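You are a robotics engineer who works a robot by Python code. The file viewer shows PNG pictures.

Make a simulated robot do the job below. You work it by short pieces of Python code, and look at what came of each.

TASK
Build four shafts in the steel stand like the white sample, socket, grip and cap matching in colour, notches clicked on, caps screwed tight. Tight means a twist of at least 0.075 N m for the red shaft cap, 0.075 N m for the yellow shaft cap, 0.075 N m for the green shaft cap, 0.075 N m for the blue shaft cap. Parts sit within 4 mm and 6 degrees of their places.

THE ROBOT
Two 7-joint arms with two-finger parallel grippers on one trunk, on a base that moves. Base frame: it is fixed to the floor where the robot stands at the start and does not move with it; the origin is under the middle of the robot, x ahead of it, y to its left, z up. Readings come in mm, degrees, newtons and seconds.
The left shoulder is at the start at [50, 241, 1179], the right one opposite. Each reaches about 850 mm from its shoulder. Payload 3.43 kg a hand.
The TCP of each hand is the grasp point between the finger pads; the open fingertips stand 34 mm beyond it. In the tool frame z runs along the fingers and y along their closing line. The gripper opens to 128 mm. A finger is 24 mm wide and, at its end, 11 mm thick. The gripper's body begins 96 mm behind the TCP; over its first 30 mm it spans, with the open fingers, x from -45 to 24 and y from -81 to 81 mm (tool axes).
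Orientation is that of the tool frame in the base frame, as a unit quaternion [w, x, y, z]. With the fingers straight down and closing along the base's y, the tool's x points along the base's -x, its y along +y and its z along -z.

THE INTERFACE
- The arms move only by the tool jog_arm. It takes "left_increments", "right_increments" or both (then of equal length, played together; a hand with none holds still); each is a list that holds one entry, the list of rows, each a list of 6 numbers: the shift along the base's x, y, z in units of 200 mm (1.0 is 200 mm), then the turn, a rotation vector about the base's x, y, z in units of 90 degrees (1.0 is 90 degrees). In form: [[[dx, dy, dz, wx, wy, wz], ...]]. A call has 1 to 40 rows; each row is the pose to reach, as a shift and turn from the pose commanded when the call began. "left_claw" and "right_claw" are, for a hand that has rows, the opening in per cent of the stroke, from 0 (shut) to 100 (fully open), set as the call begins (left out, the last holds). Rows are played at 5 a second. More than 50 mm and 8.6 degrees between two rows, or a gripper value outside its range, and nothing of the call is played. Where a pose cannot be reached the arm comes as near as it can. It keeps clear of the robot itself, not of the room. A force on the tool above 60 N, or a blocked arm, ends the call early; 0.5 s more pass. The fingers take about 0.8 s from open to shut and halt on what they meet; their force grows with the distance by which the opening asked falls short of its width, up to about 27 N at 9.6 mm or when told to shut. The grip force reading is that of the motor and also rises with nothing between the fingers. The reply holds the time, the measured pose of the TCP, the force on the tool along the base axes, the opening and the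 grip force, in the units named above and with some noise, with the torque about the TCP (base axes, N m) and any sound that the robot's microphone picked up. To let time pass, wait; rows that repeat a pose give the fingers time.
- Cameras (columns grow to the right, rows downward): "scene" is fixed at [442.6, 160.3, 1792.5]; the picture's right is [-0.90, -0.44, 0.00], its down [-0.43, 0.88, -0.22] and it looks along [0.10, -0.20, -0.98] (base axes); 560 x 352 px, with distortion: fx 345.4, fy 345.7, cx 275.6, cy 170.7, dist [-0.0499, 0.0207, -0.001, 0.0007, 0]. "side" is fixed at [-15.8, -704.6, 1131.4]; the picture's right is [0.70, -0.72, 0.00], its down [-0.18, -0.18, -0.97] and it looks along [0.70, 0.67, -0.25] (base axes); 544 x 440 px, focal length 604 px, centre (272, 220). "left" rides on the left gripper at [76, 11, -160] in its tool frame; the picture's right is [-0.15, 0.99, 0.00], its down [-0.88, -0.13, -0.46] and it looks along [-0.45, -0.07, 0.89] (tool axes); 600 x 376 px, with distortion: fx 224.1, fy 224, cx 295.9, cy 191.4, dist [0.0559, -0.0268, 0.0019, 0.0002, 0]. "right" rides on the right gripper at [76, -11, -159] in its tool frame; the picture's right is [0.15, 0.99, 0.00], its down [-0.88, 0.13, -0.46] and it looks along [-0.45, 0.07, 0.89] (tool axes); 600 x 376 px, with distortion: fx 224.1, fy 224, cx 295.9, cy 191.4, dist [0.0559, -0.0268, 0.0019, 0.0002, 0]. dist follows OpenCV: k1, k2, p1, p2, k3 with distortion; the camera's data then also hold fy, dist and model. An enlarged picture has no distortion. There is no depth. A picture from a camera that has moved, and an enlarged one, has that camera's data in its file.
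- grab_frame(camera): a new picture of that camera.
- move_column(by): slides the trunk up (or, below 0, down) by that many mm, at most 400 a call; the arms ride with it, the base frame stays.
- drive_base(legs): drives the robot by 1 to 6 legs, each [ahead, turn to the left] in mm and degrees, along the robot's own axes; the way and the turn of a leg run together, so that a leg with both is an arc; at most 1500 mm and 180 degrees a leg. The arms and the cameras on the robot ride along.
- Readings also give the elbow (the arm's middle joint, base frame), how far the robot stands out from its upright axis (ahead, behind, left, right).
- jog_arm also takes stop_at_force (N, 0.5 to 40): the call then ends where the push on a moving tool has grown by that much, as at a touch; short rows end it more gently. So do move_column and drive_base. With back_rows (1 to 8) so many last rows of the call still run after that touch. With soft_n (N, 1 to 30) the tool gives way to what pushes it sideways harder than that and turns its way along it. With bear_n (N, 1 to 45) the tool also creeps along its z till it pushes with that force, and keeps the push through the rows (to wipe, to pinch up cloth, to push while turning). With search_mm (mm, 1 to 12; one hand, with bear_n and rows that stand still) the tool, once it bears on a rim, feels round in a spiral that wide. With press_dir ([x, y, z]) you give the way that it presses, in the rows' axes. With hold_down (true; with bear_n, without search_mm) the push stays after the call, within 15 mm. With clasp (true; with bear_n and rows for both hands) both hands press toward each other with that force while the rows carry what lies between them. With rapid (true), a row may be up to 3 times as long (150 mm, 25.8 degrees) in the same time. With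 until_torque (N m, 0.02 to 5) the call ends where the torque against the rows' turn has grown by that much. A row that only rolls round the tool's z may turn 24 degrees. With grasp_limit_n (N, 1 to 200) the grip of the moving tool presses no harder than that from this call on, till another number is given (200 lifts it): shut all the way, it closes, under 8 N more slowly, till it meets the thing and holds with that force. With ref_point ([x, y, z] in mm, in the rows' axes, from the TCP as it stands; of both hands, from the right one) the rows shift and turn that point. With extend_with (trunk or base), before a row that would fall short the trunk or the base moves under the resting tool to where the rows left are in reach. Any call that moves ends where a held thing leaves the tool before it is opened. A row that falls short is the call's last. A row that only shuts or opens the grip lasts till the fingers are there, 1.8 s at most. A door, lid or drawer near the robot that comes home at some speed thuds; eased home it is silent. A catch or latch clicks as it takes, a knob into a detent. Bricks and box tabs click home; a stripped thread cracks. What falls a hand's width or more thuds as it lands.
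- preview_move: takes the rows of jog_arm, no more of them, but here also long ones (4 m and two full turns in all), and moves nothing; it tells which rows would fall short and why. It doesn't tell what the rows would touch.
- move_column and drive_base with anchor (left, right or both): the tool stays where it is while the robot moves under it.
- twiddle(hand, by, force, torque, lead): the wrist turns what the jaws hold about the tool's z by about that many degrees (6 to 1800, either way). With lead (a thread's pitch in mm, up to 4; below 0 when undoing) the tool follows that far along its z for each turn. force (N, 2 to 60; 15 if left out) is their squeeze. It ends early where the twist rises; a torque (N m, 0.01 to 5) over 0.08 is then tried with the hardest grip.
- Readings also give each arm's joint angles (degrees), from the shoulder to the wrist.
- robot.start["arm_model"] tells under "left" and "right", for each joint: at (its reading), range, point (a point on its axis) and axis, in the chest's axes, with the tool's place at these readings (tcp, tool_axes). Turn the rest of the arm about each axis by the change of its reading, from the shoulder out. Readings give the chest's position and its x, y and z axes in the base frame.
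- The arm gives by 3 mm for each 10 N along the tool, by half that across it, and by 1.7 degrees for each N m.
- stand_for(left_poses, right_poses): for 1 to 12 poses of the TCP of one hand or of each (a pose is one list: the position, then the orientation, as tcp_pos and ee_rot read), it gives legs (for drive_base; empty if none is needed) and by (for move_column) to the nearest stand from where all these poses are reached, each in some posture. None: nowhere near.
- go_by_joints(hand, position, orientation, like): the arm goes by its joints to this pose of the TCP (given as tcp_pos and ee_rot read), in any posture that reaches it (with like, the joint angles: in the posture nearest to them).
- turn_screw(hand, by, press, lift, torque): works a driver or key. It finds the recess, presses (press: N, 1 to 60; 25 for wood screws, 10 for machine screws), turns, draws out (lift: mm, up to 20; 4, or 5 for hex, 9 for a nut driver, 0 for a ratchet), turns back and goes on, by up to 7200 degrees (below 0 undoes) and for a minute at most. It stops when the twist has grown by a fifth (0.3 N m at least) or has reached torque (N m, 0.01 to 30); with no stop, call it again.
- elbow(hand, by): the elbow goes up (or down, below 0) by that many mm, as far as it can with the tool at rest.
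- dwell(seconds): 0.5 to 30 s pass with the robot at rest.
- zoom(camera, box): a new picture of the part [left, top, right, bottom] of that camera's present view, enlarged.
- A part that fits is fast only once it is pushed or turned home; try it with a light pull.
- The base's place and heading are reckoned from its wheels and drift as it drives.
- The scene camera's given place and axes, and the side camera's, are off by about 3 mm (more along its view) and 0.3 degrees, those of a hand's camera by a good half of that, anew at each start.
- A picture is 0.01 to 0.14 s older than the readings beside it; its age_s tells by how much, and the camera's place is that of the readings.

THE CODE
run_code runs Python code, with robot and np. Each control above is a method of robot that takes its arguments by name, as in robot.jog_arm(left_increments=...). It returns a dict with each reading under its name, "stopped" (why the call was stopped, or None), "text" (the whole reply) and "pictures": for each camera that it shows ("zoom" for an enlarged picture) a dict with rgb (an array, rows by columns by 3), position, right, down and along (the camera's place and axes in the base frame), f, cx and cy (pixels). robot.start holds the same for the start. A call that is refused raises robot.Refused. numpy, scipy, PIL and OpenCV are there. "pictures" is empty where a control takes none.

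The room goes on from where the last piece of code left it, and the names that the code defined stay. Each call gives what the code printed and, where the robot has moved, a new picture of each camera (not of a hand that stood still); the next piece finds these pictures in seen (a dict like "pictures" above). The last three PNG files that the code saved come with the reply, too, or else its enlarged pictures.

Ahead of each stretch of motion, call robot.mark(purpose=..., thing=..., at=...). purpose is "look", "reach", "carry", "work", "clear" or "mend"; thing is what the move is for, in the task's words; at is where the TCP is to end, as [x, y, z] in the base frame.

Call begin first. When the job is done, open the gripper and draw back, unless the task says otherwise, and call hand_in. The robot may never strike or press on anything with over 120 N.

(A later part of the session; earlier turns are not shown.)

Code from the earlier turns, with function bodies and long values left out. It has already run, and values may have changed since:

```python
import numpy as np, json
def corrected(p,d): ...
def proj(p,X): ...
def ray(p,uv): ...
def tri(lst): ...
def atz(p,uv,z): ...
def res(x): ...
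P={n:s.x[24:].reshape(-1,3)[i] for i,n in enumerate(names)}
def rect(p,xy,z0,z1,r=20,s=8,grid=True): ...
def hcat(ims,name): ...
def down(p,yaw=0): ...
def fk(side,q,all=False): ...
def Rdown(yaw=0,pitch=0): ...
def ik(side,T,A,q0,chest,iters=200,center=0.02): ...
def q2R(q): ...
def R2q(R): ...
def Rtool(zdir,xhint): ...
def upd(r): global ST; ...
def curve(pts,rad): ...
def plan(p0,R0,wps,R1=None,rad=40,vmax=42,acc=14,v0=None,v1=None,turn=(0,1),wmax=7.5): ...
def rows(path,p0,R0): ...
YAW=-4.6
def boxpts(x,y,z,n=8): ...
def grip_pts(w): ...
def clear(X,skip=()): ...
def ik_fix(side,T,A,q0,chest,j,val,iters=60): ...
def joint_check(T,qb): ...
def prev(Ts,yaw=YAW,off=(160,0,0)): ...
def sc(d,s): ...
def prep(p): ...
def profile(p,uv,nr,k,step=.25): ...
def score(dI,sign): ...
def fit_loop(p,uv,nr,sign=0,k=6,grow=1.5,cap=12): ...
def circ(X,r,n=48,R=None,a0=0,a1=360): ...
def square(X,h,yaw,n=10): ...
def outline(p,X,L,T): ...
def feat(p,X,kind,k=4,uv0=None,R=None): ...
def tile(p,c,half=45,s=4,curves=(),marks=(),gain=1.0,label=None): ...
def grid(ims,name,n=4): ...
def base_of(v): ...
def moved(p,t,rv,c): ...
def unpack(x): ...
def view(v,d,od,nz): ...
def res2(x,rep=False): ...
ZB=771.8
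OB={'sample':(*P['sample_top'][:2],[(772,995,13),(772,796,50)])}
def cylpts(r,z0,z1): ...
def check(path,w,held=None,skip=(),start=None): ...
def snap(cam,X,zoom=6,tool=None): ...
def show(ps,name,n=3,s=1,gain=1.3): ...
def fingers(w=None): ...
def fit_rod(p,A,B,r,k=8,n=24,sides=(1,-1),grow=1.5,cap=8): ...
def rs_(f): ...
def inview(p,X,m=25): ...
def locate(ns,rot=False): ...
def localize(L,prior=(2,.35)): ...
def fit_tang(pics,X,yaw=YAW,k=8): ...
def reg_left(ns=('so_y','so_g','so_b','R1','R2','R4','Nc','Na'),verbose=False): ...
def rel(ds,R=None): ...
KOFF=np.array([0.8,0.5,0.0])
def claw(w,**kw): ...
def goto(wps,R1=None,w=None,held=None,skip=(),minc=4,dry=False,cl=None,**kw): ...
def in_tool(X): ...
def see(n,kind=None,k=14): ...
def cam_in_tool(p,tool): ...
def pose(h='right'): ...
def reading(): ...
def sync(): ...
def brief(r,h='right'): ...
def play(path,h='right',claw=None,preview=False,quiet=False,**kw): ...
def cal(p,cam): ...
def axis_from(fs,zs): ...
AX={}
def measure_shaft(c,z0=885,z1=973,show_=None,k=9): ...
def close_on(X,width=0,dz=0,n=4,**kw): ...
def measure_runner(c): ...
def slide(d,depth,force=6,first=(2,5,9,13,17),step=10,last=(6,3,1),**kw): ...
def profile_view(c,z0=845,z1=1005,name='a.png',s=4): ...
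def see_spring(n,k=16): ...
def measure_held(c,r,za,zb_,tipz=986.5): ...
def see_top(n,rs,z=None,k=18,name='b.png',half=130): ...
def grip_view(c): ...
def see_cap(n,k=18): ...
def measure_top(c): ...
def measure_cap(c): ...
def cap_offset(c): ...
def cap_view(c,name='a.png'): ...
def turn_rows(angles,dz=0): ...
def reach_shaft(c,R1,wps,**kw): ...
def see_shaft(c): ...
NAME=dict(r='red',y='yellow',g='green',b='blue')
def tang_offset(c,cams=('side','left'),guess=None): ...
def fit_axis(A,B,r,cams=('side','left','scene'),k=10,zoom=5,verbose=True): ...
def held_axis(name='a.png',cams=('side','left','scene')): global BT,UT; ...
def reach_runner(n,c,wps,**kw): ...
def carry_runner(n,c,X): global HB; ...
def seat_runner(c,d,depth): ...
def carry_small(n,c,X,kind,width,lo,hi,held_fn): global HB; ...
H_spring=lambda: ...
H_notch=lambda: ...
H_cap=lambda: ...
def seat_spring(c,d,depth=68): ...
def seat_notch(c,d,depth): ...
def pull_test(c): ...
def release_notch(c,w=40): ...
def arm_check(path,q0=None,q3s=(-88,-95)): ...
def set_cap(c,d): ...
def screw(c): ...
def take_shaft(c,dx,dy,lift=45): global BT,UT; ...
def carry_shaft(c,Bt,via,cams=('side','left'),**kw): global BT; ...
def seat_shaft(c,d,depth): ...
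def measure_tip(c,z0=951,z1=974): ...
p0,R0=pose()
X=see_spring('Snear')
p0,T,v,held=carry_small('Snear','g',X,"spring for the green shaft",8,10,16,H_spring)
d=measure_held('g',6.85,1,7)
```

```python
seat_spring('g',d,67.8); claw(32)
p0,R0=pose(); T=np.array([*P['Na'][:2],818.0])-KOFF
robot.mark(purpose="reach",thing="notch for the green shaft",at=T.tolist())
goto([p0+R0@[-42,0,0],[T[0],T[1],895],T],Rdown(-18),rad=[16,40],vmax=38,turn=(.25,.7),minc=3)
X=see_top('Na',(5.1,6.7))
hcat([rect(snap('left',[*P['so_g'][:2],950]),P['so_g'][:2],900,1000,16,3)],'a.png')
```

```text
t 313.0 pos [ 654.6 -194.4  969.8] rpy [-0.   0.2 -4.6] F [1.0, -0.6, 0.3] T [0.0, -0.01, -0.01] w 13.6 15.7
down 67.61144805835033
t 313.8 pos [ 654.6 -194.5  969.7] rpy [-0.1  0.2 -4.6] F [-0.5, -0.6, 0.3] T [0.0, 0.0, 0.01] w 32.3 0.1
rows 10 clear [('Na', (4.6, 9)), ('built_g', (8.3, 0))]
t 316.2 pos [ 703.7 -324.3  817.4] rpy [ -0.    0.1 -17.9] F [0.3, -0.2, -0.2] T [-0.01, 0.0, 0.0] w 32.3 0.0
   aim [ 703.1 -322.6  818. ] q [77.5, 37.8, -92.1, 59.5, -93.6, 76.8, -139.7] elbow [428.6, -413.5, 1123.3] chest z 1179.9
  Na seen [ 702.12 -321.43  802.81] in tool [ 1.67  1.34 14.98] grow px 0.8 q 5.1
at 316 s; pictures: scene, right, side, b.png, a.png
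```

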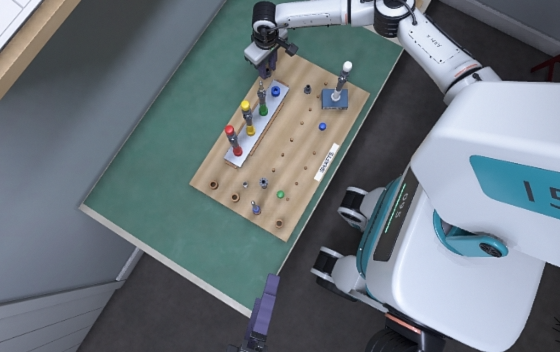

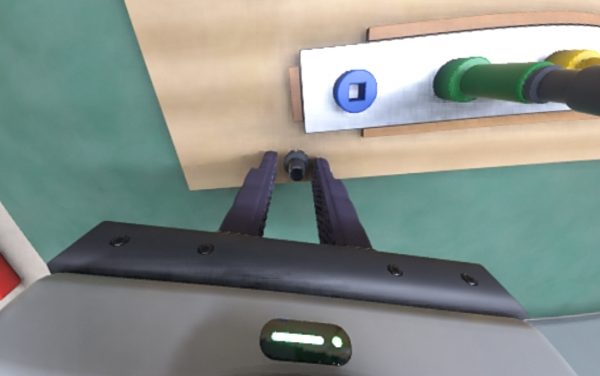

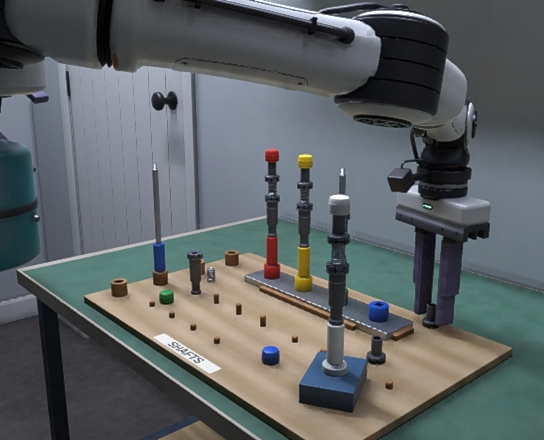

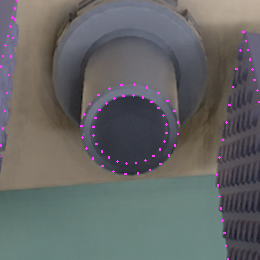

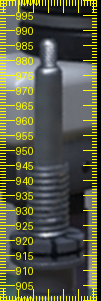

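```python
X=X-pose()[1][:,0]*0.5
p0,T,v,held=carry_small('Na','g',X,"notch for the green shaft",0,10,16,H_notch)
goto([[p0[0],p0[1],935],T-62*v+[0,0,16],T-8*v+[0,0,11],T],Rdown(YAW),held=held,rad=[60,40,10],minc=3.5,v0=8,turn=(.25,.8))
d=measure_held('g',11.85,2,8)
```

```text
t 317.1 pos [ 702.6 -322.5  817.5] rpy [  0.1   0.1 -18.2] F [-0.4, 0.1, 0.7] T [0.02, 0.0, -0.02] w 12.8 27.1
rows 12 clear [('built_g', (7.1, 11)), ('plate8', (14.1, 0)), ('so_b', (65.6, 4))]
t 319.9 pos [ 654.3 -195.7 1034.6] rpy [ 0.  -0.1 -4.4] F [-0.4, -0.2, -0.7] T [-0.02, -0.01, -0.03] w 12.8 26.7
   aim [ 654.9 -196.2 1036.4] q [98.6, 34.5, -86.3, 81.3, -84.3, 99.4, -128.2] elbow [440.9, -402.4, 1219.8] chest z 1180.1
   side n [-0.61  0.8   0.  ] oA -1.28 oB -1.27 grow -0.06 q 10.6
   left n [ 0.87  0.49 -0.  ] oA 0.34 oB 0.27 grow -0.28 q 10.9
  bottom [ 656.09 -196.93  989.87] shaft [ 656.27 -195.98  975.  ] shaft-bottom [0.18 0.95]
at 320 s; pictures: scene, right, side, a.png
```

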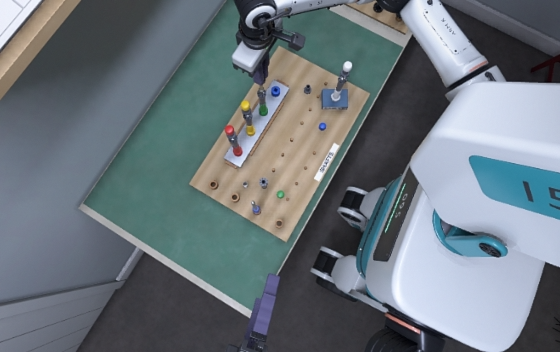

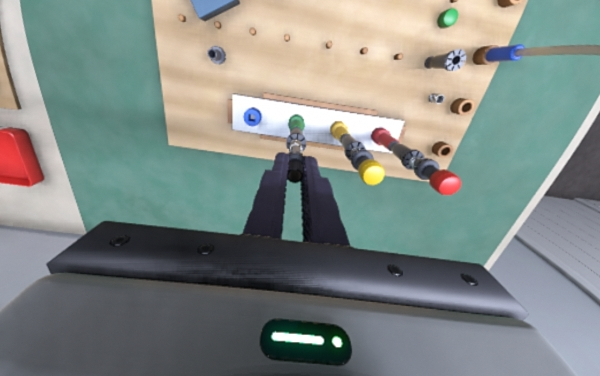

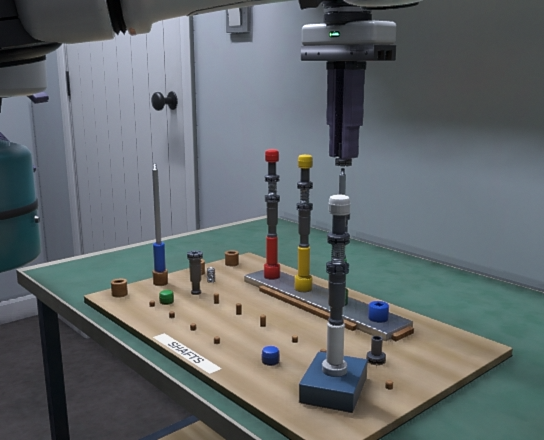

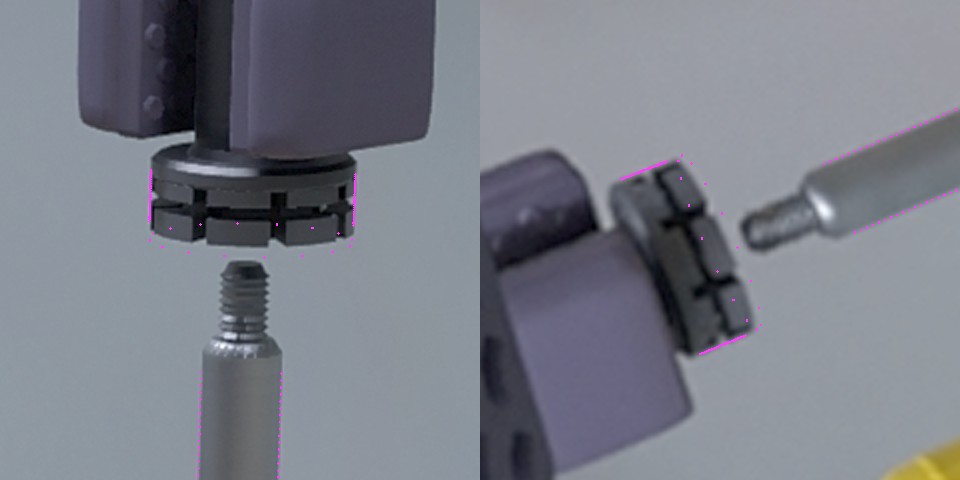

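```python
def grip_view(c):
    xy=P['so_'+c][:2]; ims=[]
    for cam in(('side','left') if c!='g' else ('left','left')):
        p=snap(cam,[*xy,835]); ims.append(rect(p,xy,795,865,16,6))
    return ims
def pull_test(c):
    g0=grip_view(c)
    robot.mark(purpose="work",thing="notch on the %s shaft, light pull"%NAME[c],at=(pose()[0]+[0,0,3]).tolist())
    r=play(rel([[0,0,2.6],[0,0,5],[0,0,5]]))
    g1=grip_view(c); hcat([g0[0],g1[0]],'b.png')
r=seat_notch('g',d,46.4)
if 'snap' in r['text']: pull_test('g')
```

```text
t 323.1 pos [ 654.3 -195.8  990.5] rpy [-0.1 -0.1 -4.4] F [-0.1, -1.3, 4.1] T [-0.07, 0.06, 0.01] w 12.8 26.9
   ! heard: snap
down 45.262804677686745
t 323.8 pos [ 653.9 -194.8  993.7] rpy [ 0.  -0.1 -4.4] F [-1.3, -0.6, -0.4] T [-0.03, 0.02, -0.01] w 12.8 27.4
at 324 s; pictures: scene, right, side, a.png, b.png
```

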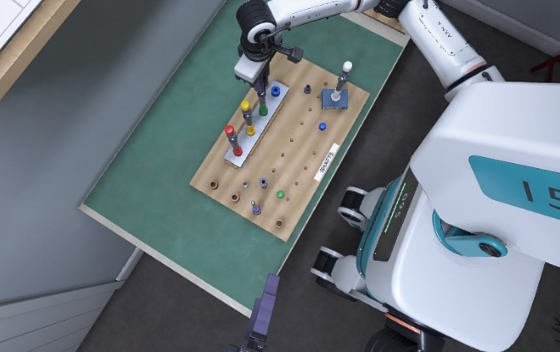

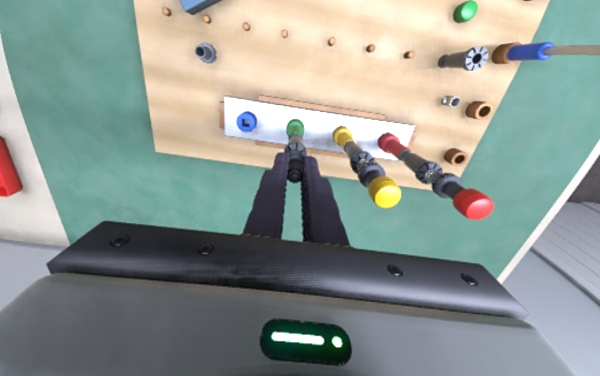

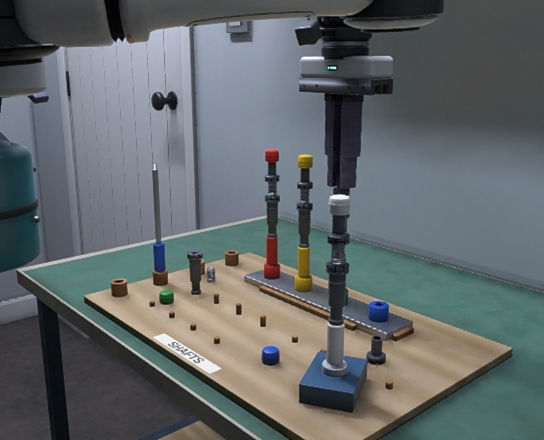

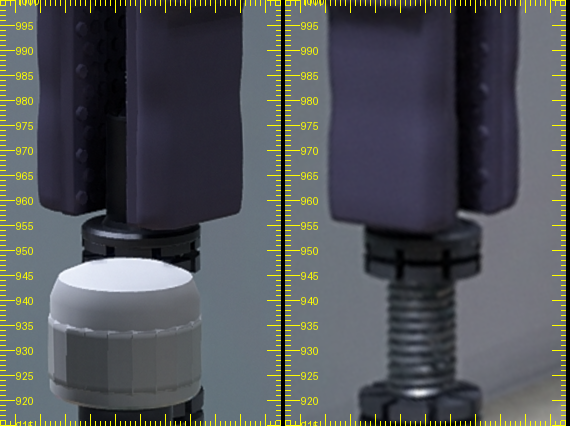

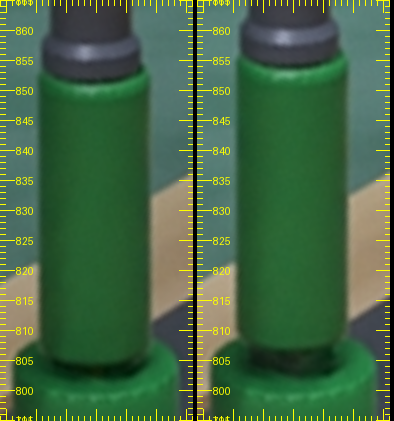

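```python
def release_notch(c,w=40):
    robot.mark(purpose="work",thing="notch on the %s shaft"%NAME[c],at=(pose()[0]+[0,0,-3]).tolist())
    r=play(rel([[0,0,-2],[0,0,-3.8]]))
    OB['built_'+c]=(*P['so_'+c][:2],[(772,987,4.7),(772,955,12.4),(772,977,7)])
    robot.mark(purpose="clear",thing="notch on the %s shaft"%NAME[c],at=pose()[0].tolist())
    claw(w)
release_notch('g',38)
p0,R0=pose(); T=np.array([*P['cap_g'][:2],809.5])-KOFF
wps=[p0+R0@[55,0,0],[T[0],T[1]-8,930],[T[0],T[1],860],T]
for yaw in(-4.6,10,20,-25):
    path=plan(p0,R0,wps,Rdown(yaw),rad=[24,40,20],turn=(.2,.7)); print(yaw,check(path,38))
```

```text
t 324.5 pos [ 656.3 -194.9  990.6] rpy [-0.   0.1 -4.4] F [0.0, -0.4, -0.2] T [-0.05, 0.12, 0.0] w 12.8 26.8
t 325.2 pos [ 656.3 -194.8  990.7] rpy [-0.   0.1 -4.4] F [-0.8, 0.0, 0.1] T [0.01, -0.01, 0.02] w 38.0 0.0
-4.6 [('built_g', (6.0, 0)), ('cap_g', (7.5, 11)), ('shaft_b', (12.6, 10)), ('built_y', (60.1, 3))]
10 [('built_g', (6.0, 0)), ('shaft_b', (6.0, 10)), ('built_y', (60.7, 3)), ('R1', (66.9, 7))]
20 [('built_g', (6.0, 0)), ('pegn3', (7.4, 11)), ('cap_g', (7.8, 11)), ('shaft_b', (15.3, 10))]
-25 [('built_g', (6.0, 0)), ('cap_g', (7.2, 11)), ('shaft_b', (20.5, 10)), ('R1', (44.4, 8))]
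at 325 s; pictures: scene, right, side
```

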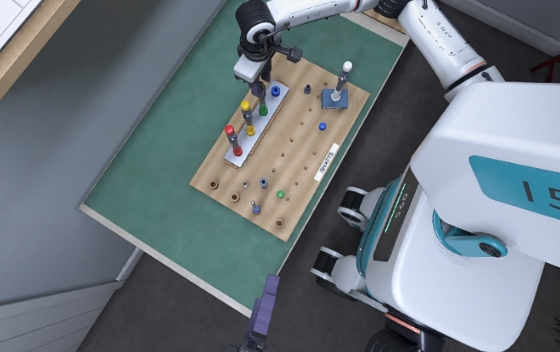

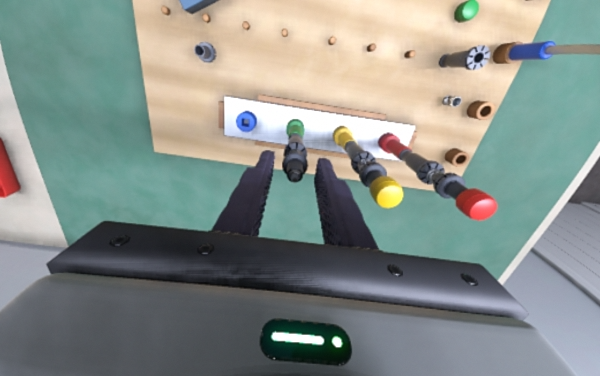

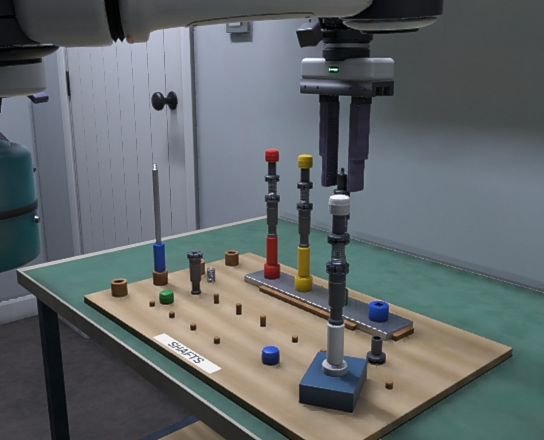

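```python
robot.mark(purpose="reach",thing="green cap",at=T.tolist())
goto(wps,Rdown(-25),rad=[24,40,20],turn=(.2,.7),vmax=40)
X=see_cap('cap_g'); ax=measure_top('g')
hcat([rect(snap('left',[*P['so_g'][:2],900]),P['so_g'][:2],795,1000,16,3)],'a.png')
```

```text
rows 14 clear [('built_g', (6.1, 0)), ('cap_g', (7.2, 12)), ('shaft_b', (20.5, 11)), ('R1', (48.2, 8))]
t 328.5 pos [496.2  13.  809.4] rpy [ -0.1  -0.2 -24.8] F [0.0, -0.6, -0.6] T [-0.02, 0.01, -0.01] w 38.0 0.0
   aim [497.   13.1 809.5] q [78.7, 10.6, -102.3, 98.2, -103.5, 77.8, -64.9] elbow [479.4, -279.5, 1115.5] chest z 1179.7
  cap_g seen [496.37  14.86 779.3 ] in tool [ 1.1   1.47 30.16] grow px 0.3 q 10.1
   side n [-0.6  0.8  0. ] oA 0.07 oB 0.07 grow 0.09 q 10.3
   left n [ 0.87  0.49 -0.  ] oA 0.32 oB 0.30 grow -0.00 q 10.2
  tip [ 656.27 -195.51  986.5 ] [0.22 0.25]
at 328 s; pictures: scene, right, side, b.png, a.png
```

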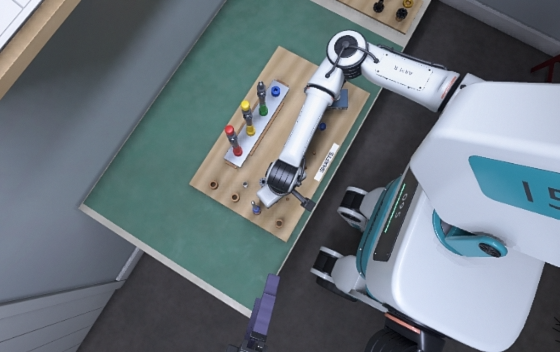

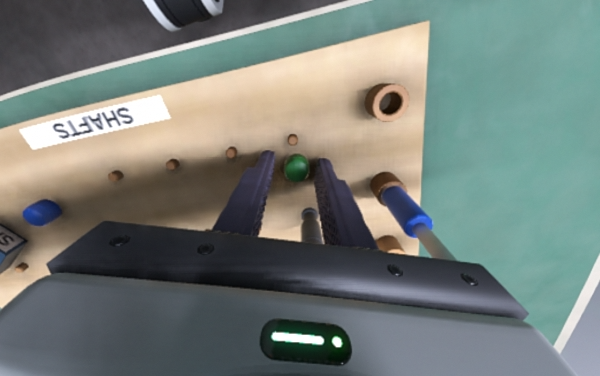

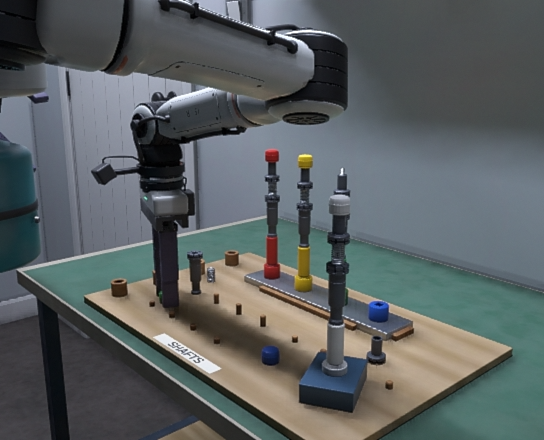

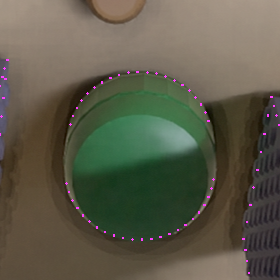

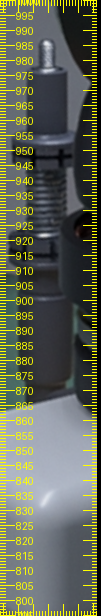

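```python
p0,T,v,held=carry_small('cap_g','g',X,"green cap",0,18,24,H_cap)
X=see_cap('cap_g')
goto([[p0[0],p0[1],885],T-70*v+[0,0,16],T-8*v+[0,0,11],T],Rdown(YAW),held=held,rad=[45,40,10],minc=3.5,v0=8,turn=(.35,.8))
d=cap_offset('g')
```

```text
t 329.3 pos [495.9  14.5 809.9] rpy [  0.1  -0.3 -24.8] F [0.2, -0.4, -0.8] T [0.0, 0.02, 0.02] w 20.8 26.8
  cap_g seen [495.62  15.01 779.3 ] in tool [ 0.71 -0.   30.31] grow px 0.1 q 9.3
rows 14 clear [('pegn3', (5.8, 0)), ('built_g', (6.4, 13)), ('built_y', (17.9, 10)), ('shaft_b', (19.2, 2))]
t 332.5 pos [ 655.2 -197.4 1028.1] rpy [ 0.  -0.2 -4.9] F [0.4, -0.4, -1.3] T [0.01, -0.02, 0.03] w 20.8 27.3
   aim [ 655.1 -195.5 1028.3] q [98.6, 34.7, -87.3, 81.6, -84.1, 98.4, -127.6] elbow [440.8, -398.2, 1215.8] chest z 1177.0
   side cap 0.76 tube 0.09 contrast 40 q 10.6
   left cap -1.21 tube 0.95 contrast 54 q 10.5
  cap [ 654.26 -196.24  990.92] shaft [ 656.33 -195.51  966.  ] d [2.07 0.72]
at 333 s; pictures: scene, right, side, b.png
```

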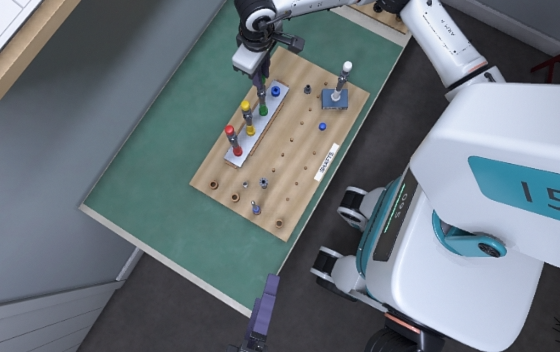

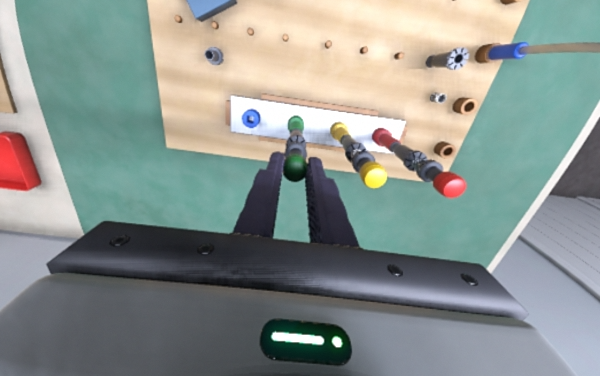

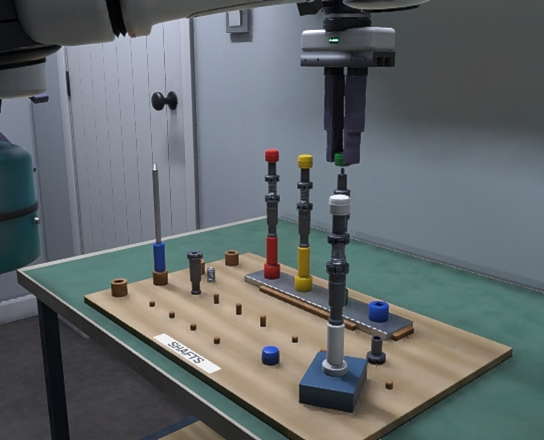

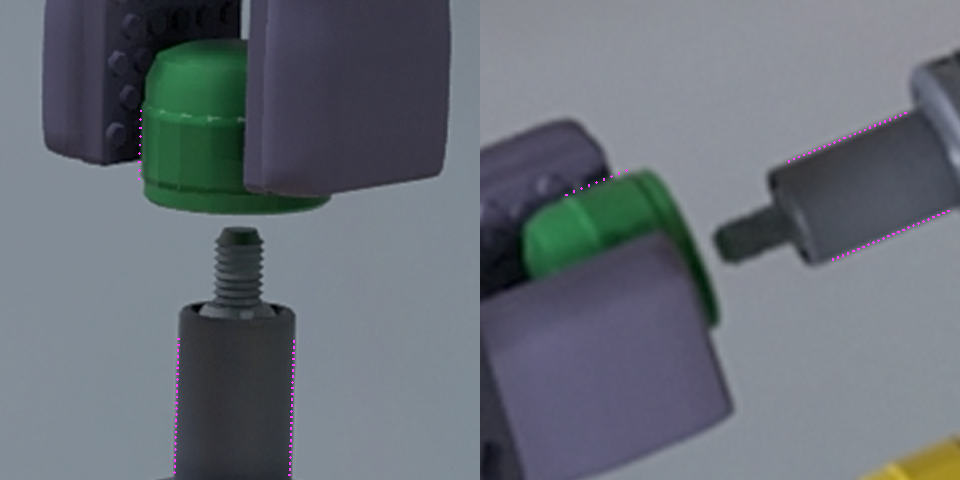

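```python
def set_cap(c,d):
    z0=pose()[0][2]
    robot.mark(purpose="carry",thing=NAME[c]+" cap",at=(pose()[0]+[d[0],d[1],-10]).tolist())
    r=play(rel([[d[0],d[1],-z] for z in(.3,1.6,3.5,5.5,7.5,9,10.5,12,13.5,15,16)]),stop_at_force=3.5)
    dn=z0-r['right_tcp_pos'][2]; print('down',dn); cap_view(c,'b.png'); return dn,r
dn,r=set_cap('g',[1.8,.7])
if 7.5<dn<12 and r['stopped']: r=screw('g')
```

```text
t 334.9 pos [ 657.  -195.7 1019.1] rpy [-0.1 -0.1 -5. ] F [-0.1, -0.6, -0.3] T [-0.04, 0.04, 0.01] w 20.8 26.9
   ! stopped in row 9 (right hand): the force on the tool changed by as much as was asked; the commanded pose now lies on the row's line, as far along as the tool got
down 9.140271853125228
t 398.7 pos [ 655.8 -195.9 1016.1] rpy [  -0.2   -0.2 -140.7] F [-0.1, -1.1, 0.1] T [0.06, 0.0, -0.04] w 33.2 0.0
   ! fingers rolled: 1087.0 | strokes: 8 | stopped: the twist at the wrist rose to the torque asked for
[89.3, 33.4, -75.0, 81.4, -92.6, 104.5, 8.4]
at 399 s; pictures: scene, right, side, b.png, a.png
```

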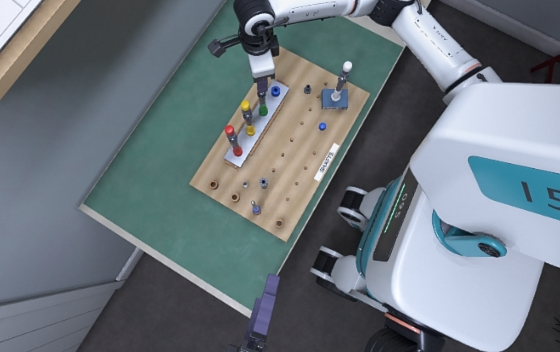

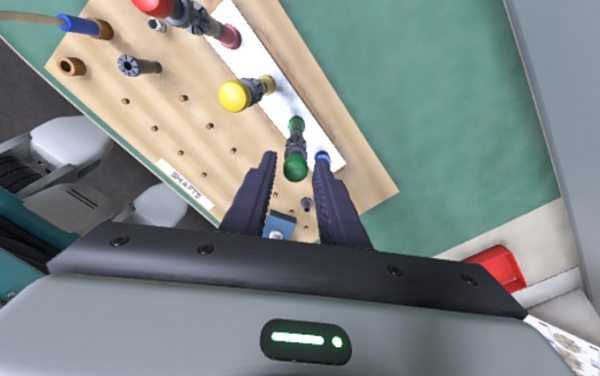

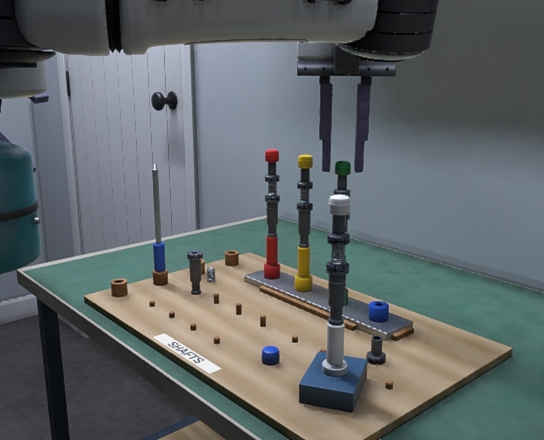

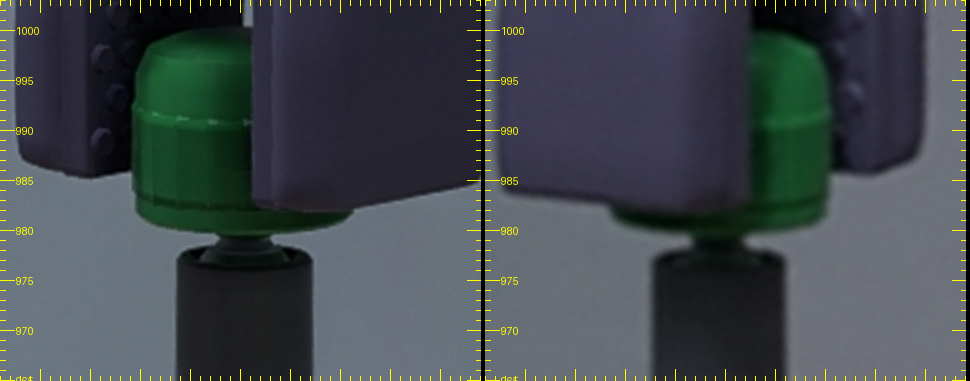

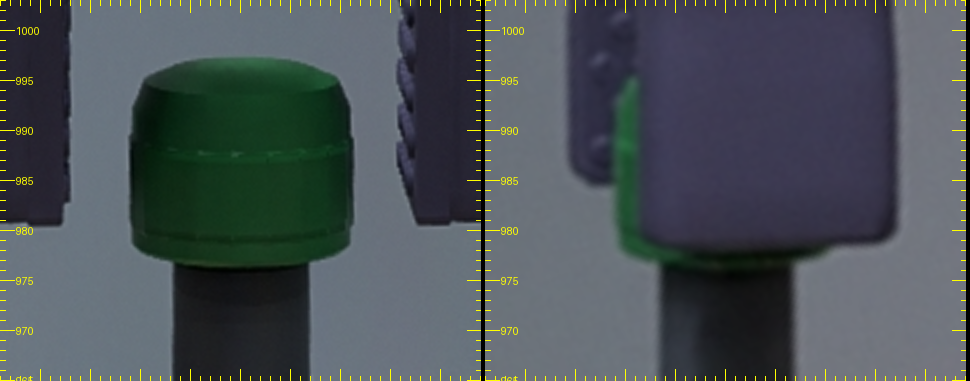

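```python
OB['built_g']=(*P['so_g'][:2],[(772,997,12.4)])
p0,R0=pose(); T=np.array([*P['t_b'][:2],913.])-KOFF
reach_shaft('b',Rdown(YAW),[p0+[0,0,46],[T[0],T[1],1052],T],w=44,cl=44,rad=[22,35],turn=(.07,.72))
X=see_shaft('b')
xy=P['t_b'][:2]; a=snap('right',[*xy,900],3); f=fit_rod(a,[*xy,870],[*xy,955],4.7,k=14); print(rs_(f))
for z,o in((870,f['oA']),(955,f['oB'])): print(z,in_tool(np.r_[xy,z]+f['n']*o).round(2))
```

```text
rows 26 clear [('built_g', (9.3, 1)), ('shaft_b', (15.9, 21)), ('built_y', (27.8, 7)), ('built_r', (34.4, 9))]
t 404.3 pos [538.5  88.2 912.8] rpy [-0.2 -0.2 -4.7] F [-0.5, 0.2, 0.1] T [-0.02, -0.01, 0.0] w 44.4 0.1
   aim [538.1  86.7 913. ] q [85.7, -2.6, -90.4, 80.9, -94.4, 89.3, -91.8] elbow [483.4, -206.6, 1156.6] chest z 1177.3
   n [-0.04  1.    0.  ] oA -0.02 oB -0.13 grow 0.03 q 10.6
   grip top [537.05  87.19 841.5 ] in tool [ 1.270e+00 -3.000e-02  7.143e+01] q 13.8
n [-0.04  1.    0.  ] oA -0.05 oB -0.13 grow 0.02 q 10.7
870 [-5.900e-01  4.000e-02  4.293e+01]
955 [ -0.72  -0.16 -42.07]
at 404 s; pictures: scene, right, side, b.png
```

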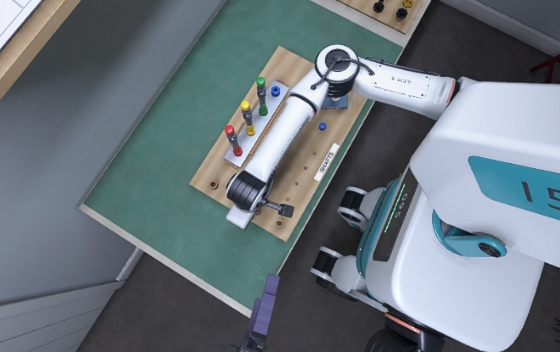

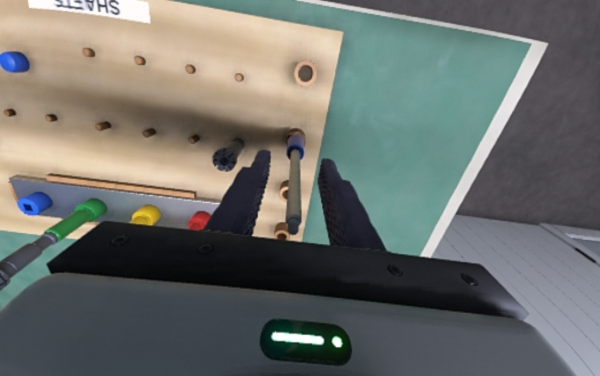

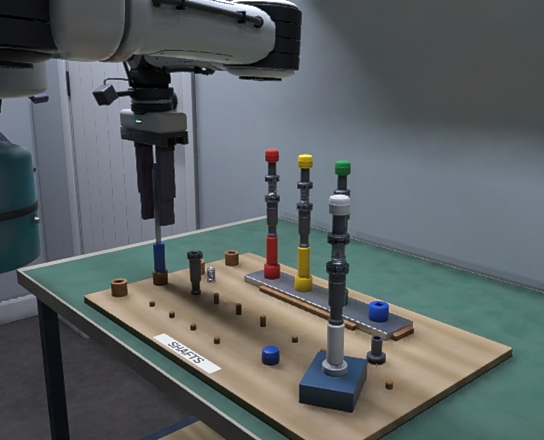

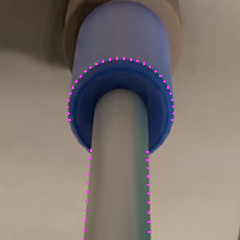

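```python
r=claw(0); assert 6<r['right_gripper_width']<11
if r['right_grasp_force']<22: r=upd(robot.dwell(seconds=.5)); brief(r)
p0,R0=pose(); BT=in_tool([*xy,ZB]); BT[1]=0; UT=np.array([0,0,1.])@R0
robot.mark(purpose="carry",thing="blue shaft",at=(p0+[0,0,45]).tolist())
r=play(rel([[0,0,z] for z in(2,6,11,16,21,26,31,37,45)]),stop_at_force=8)
pt,Rt=pose(); Bt=pt+Rt@BT
hcat([rect(snap(cam,Bt+[0,0,35]),Bt[:2],Bt[2]-25,Bt[2]+80,16,5) for cam in('side','left')],'a.png'); print('  bottom should be',Bt.round(1))
```

```text
t 405.1 pos [538.6  88.  914.9] rpy [-0.2 -0.2 -4.7] F [0.1, 0.7, -0.1] T [0.02, -0.01, -0.01] w 8.5 26.8
t 407.4 pos [537.4  88.4 959.2] rpy [-0.1 -0.2 -4.7] F [-0.1, 0.3, -0.6] T [-0.02, 0.01, -0.01] w 8.5 26.5
  bottom should be [538.6  87.5 817. ]
at 407 s; pictures: scene, right, side, a.png
```

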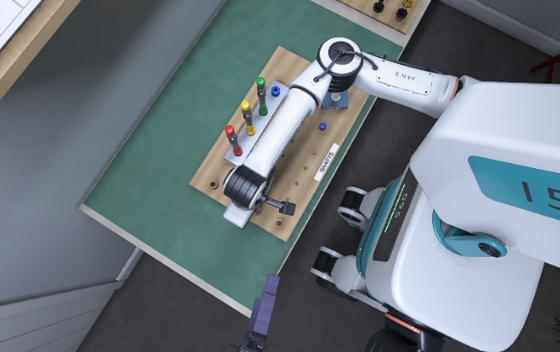

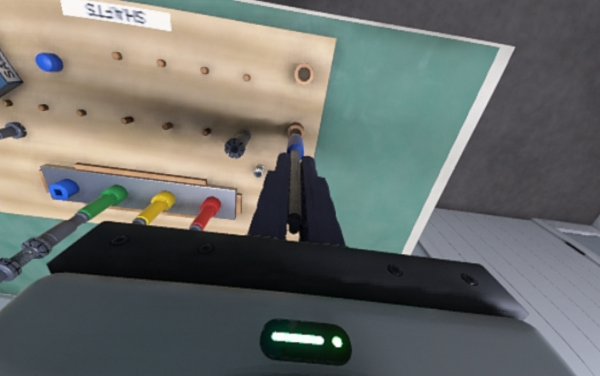

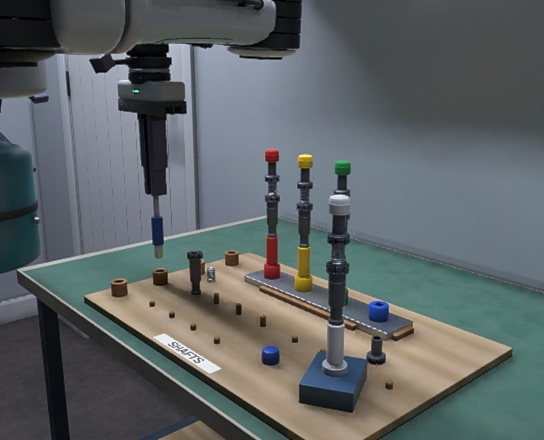

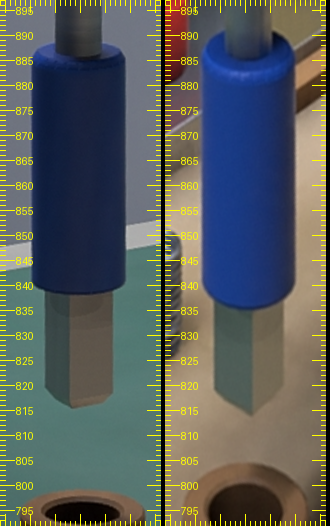

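```python
carry_shaft('b',Bt,lambda p0,T:[[598,38,970],[598,-240,970],T+[-8,4,12],T],rad=[40,35,10],vmax=34,acc=9)
pt,Rt=pose(); d,yaw=tang_offset('b',guess=pt+Rt@BT)
```

```text
tang [538.02  87.14  -5.2 ] [ 0.2 -0.  -0.2  0.2  0.1 -0.3]
rows 17 clear [('so_b', (6.3, 16)), ('holder_b', (22.7, 0)), ('R1', (22.8, 4)), ('built_g', (29.0, 12))]
t 411.3 pos [ 650.5 -269.7  951.9] rpy [-0.2 -0.  -4.1] F [-0.3, 0.2, -0.5] T [0.03, 0.02, 0.0] w 8.5 26.3
   aim [ 649.9 -269.8  952.6] q [87.6, 45.1, -84.6, 85.6, -92.1, 93.7, -135.7] elbow [409.0, -446.5, 1172.0] chest z 1177.3
  tang [ 650.31 -270.44   -3.9 ] [ 0.1 -0.  -0.1  0.3 -0.2 -0.1] socket-tang [-0.4  0. ]
   socket res px [ 0.2 -0.3] 15.1
   socket res px [0.2 0.2] 14.3
at 411 s; pictures: scene, right, side, a.png
```

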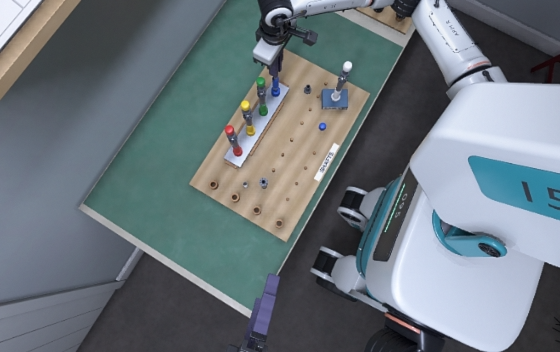

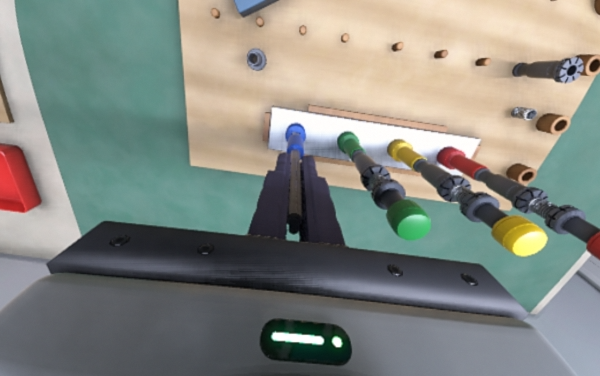

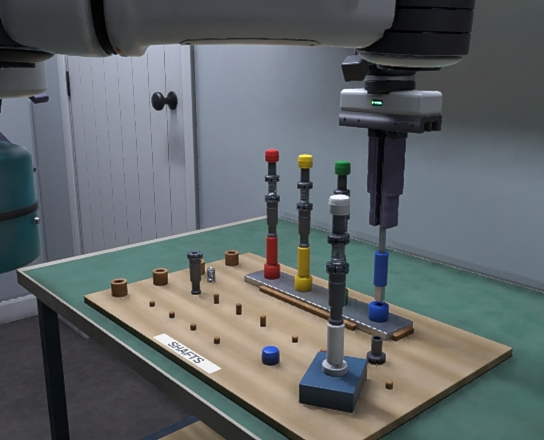

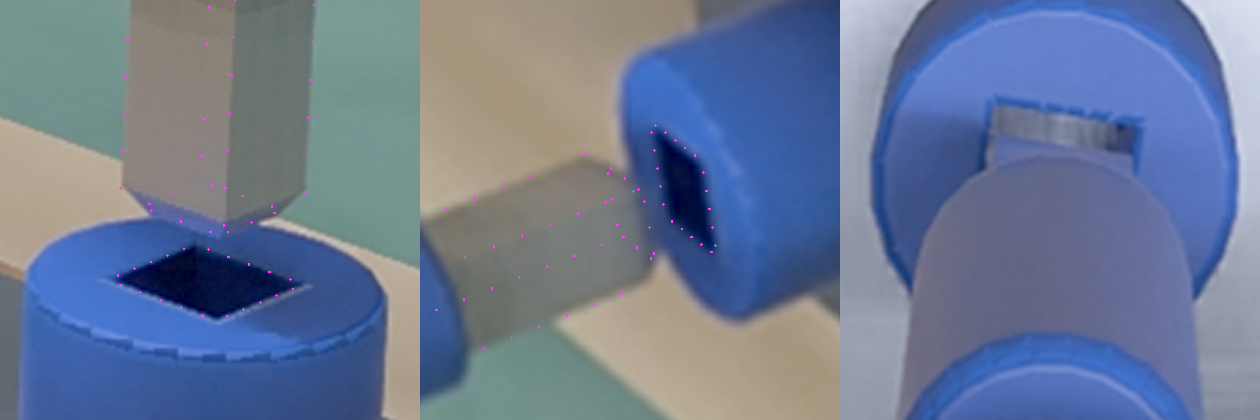

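```python
seat_shaft('b',d,27.5)
p0,R0=pose()
X=reach_runner('R1','b',lambda T:[p0+R0@[58,0,0],[T[0],T[1],925],T],rad=[28,38],vmax=42,turn=(.15,.7))
xy=P['so_b'][:2]; ims=[rect(snap('side',[*xy,835]),xy,795,865,16,5),rect(snap('left',[*xy,975]),xy,945,1015,20,5),rect(snap('side',[*xy,975]),xy,945,1015,20,5)]; hcat(ims,'a.png')
```

```text
t 413.7 pos [ 650.  -269.4  925.3] rpy [-0.3 -0.1 -4.4] F [-1.0, 0.8, 3.5] T [0.05, 0.05, 0.0] w 8.5 26.5
down 27.06739356446508
t 414.9 pos [ 650.1 -269.6  925.3] rpy [-0.2 -0.  -4.4] F [0.1, 0.4, 0.0] T [0.0, -0.04, 0.0] w 41.5 0.0
rows 13 clear [('R1', (7.7, 11)), ('built_b', (15.0, 0)), ('built_g', (23.5, 2)), ('built_y', (32.2, 4))]
t 418.1 pos [552.   10.4 856.1] rpy [ 0.2 -0.2 -4.2] F [0.0, -0.7, 1.0] T [0.03, -0.02, -0.01] w 41.5 0.1
   aim [551.8  10.3 859.5] q [79.8, 11.0, -93.4, 90.3, -100.2, 84.6, -95.8] elbow [478.2, -280.1, 1124.6] chest z 1178.5
  R1 seen [552.54  11.11 839.88] in tool [-0.56  0.81 18.43] grow px 0.3 q 6.5
at 418 s; pictures: scene, right, side, b.png, a.png
```

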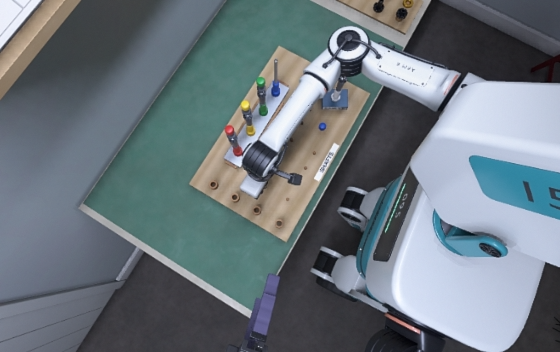

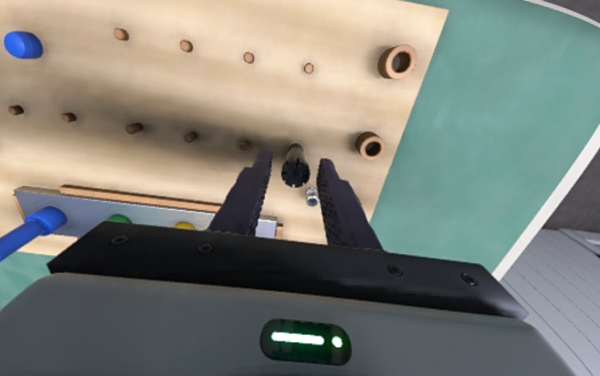

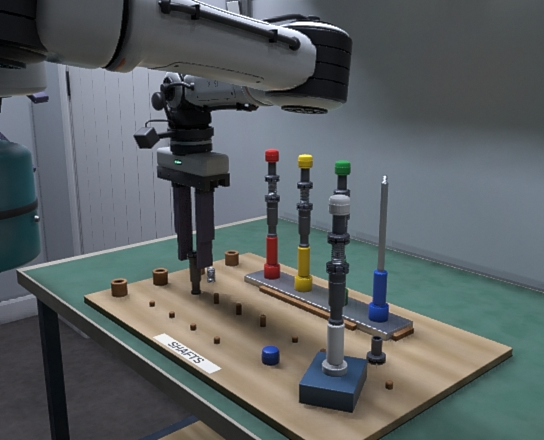

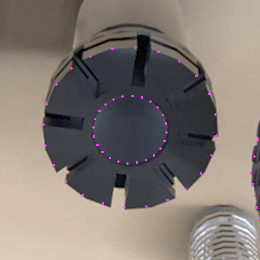

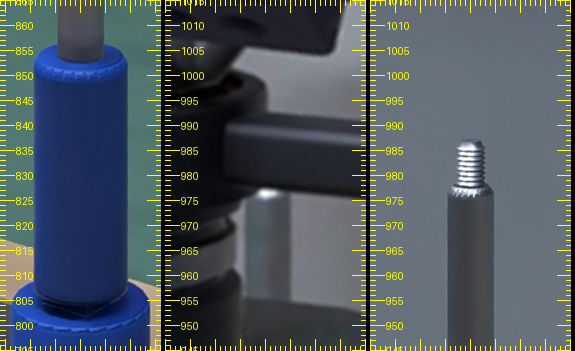

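```python
xy=P['so_b'][:2]; AX['b']=np.array([[*xy,795],[*xy,986.5]])
p0,T,v,held=carry_runner('R1','b',X); OB['pegR1']=(*P['R1'][:2],[(772,792,4.5)]); T[2]+=1
goto([[p0[0],p0[1],940],[600,-225,T[2]+16],T+[-6,5,10],T],Rdown(YAW),held=held,rad=[42,45,10],minc=3.5,v0=6,skip=('pegR1',))
d=measure_held('b',6.8,7.5,12)
```

```text
t 419.4 pos [552.2  10.9 856. ] rpy [ 0.2 -0.2 -4.2] F [0.4, 0.8, 0.5] T [0.0, -0.04, 0.0] w 23.4 26.8
rows 16 clear [('built_b', (5.7, 15)), ('built_g', (35.4, 12)), ('Sleft', (38.0, 0)), ('built_y', (53.1, 9))]
t 423.1 pos [ 646.7 -270.5 1078.3] rpy [-0.1 -0.  -4.7] F [0.2, -0.3, 0.3] T [-0.01, 0.03, -0.01] w 23.4 26.8
   aim [ 648.7 -270.6 1077.2] q [104.0, 42.8, -86.6, 80.5, -81.8, 104.5, -136.4] elbow [408.4, -438.3, 1239.0] chest z 1176.5
   side n [-0.55  0.84  0.  ] oA 0.42 oB 0.35 grow 0.07 q 10.2
   left n [ 0.9   0.44 -0.  ] oA -1.00 oB -1.00 grow 0.01 q 10.3
  bottom [ 647.5  -270.79  991.88] shaft [ 649.57 -270.68  975.  ] shaft-bottom [2.07 0.11]
at 423 s; pictures: scene, right, side, a.png
```

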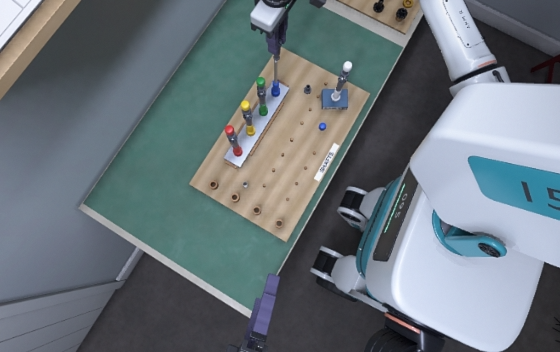

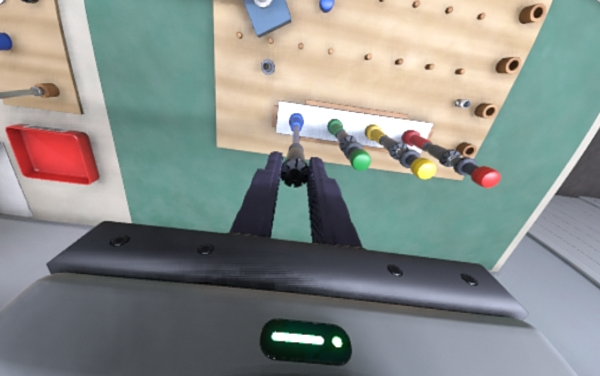

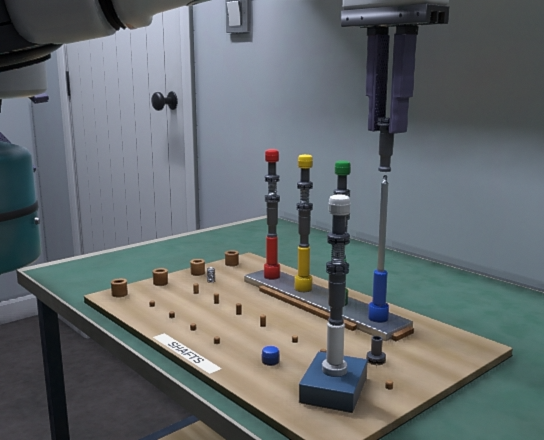

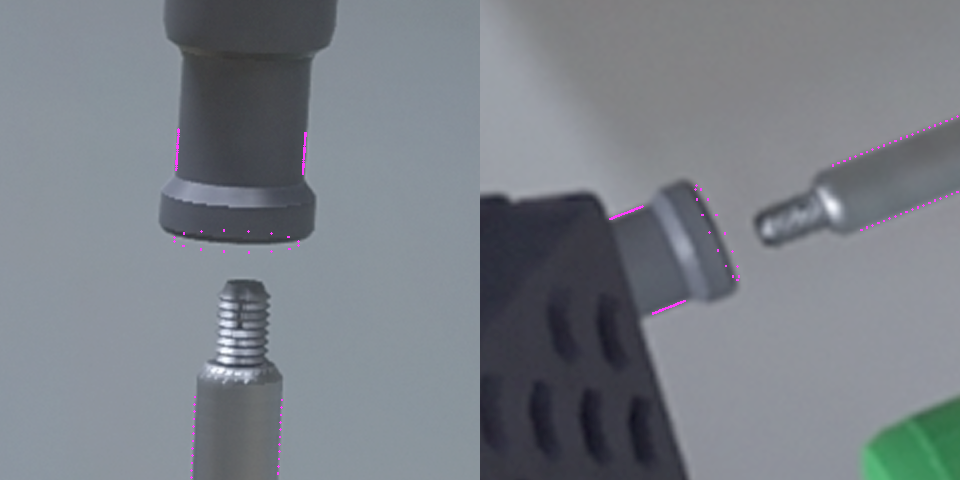

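```python
c='b'; depth=138.4; z0=pose()[0][2]
robot.mark(purpose="carry",thing="runner for the blue shaft",at=(pose()[0]+[d[0],d[1],-depth]).tolist())
r=slide(d,depth+.7,first=(1.5,4,8,12,17)); print('down',z0-r['right_tcp_pos'][2]); assert z0-r['right_tcp_pos'][2]>depth-3.5
OB['built_b']=(*P['so_b'][:2],[(772,987,4.7),(772,923,12.4)])
robot.mark(purpose="clear",thing="runner on the blue shaft",at=pose()[0].tolist())
claw(35)
p0,R0=pose(); T=np.array([*P['Sleft'][:2],816.8])-KOFF
robot.mark(purpose="reach",thing="spring for the blue shaft",at=T.tolist())
wps=[p0+R0@[62,0,0],[590,T[1]-10,940],[T[0],T[1],880],T]
path=plan(p0,R0,wps,Rdown(-20),rad=[28,45,25],turn=(.2,.7)); print(arm_check(path))
goto(wps,Rdown(-20),rad=[28,45,25],turn=(.2,.7),minc=3)
X=see_spring('Sleft')
hcat([rect(snap('side',[*P['so_b'][:2],920],3.5),P['so_b'][:2],845,1000,16,3)],'b.png')
```

```text
t 429.6 pos [ 650.1 -270.6  939.3] rpy [-0.1 -0.  -4.7] F [-0.1, -0.8, 0.4] T [-0.02, 0.0, 0.01] w 23.4 26.8
down 138.28679313384578
t 430.6 pos [ 650.1 -270.6  939.2] rpy [-0.1 -0.  -4.7] F [0.4, -0.3, -0.1] T [-0.01, 0.02, -0.01] w 35.3 0.1
[(45, 'built_r', 'fore', 14, [72.0, 3.0, -88.0, 71.0, -107.0, 85.0, -92.0]), (46, 'built_r', 'fore', 14, [77.0, 3.0, -95.0, 71.0, -101.0, 80.0, -91.0])]
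rows 15 clear [('built_b', (5.1, 0)), ('holder_r', (8.2, 13)), ('Sleft', (17.8, 12)), ('built_r', (32.7, 11))]
t 434.1 pos [601.3  31.5 816.5] rpy [  0.1  -0.1 -19.8] F [-0.1, 0.1, -0.2] T [-0.02, 0.02, 0.01] w 35.3 0.0
   aim [601.6  32.3 816.8] q [79.1, 2.5, -98.7, 70.6, -97.5, 77.7, -90.5] elbow [479.4, -236.3, 1121.2] chest z 1180.4
   n [ 0.21  0.98 -0.  ] oA 0.25 oB 0.28 grow 0.25 q 10.8
  Sleft seen [601.59  33.28 795.3 ] in tool [ 0.38  1.18 21.4 ] q 5.8
at 434 s; pictures: scene, right, side, a.png, b.png
```

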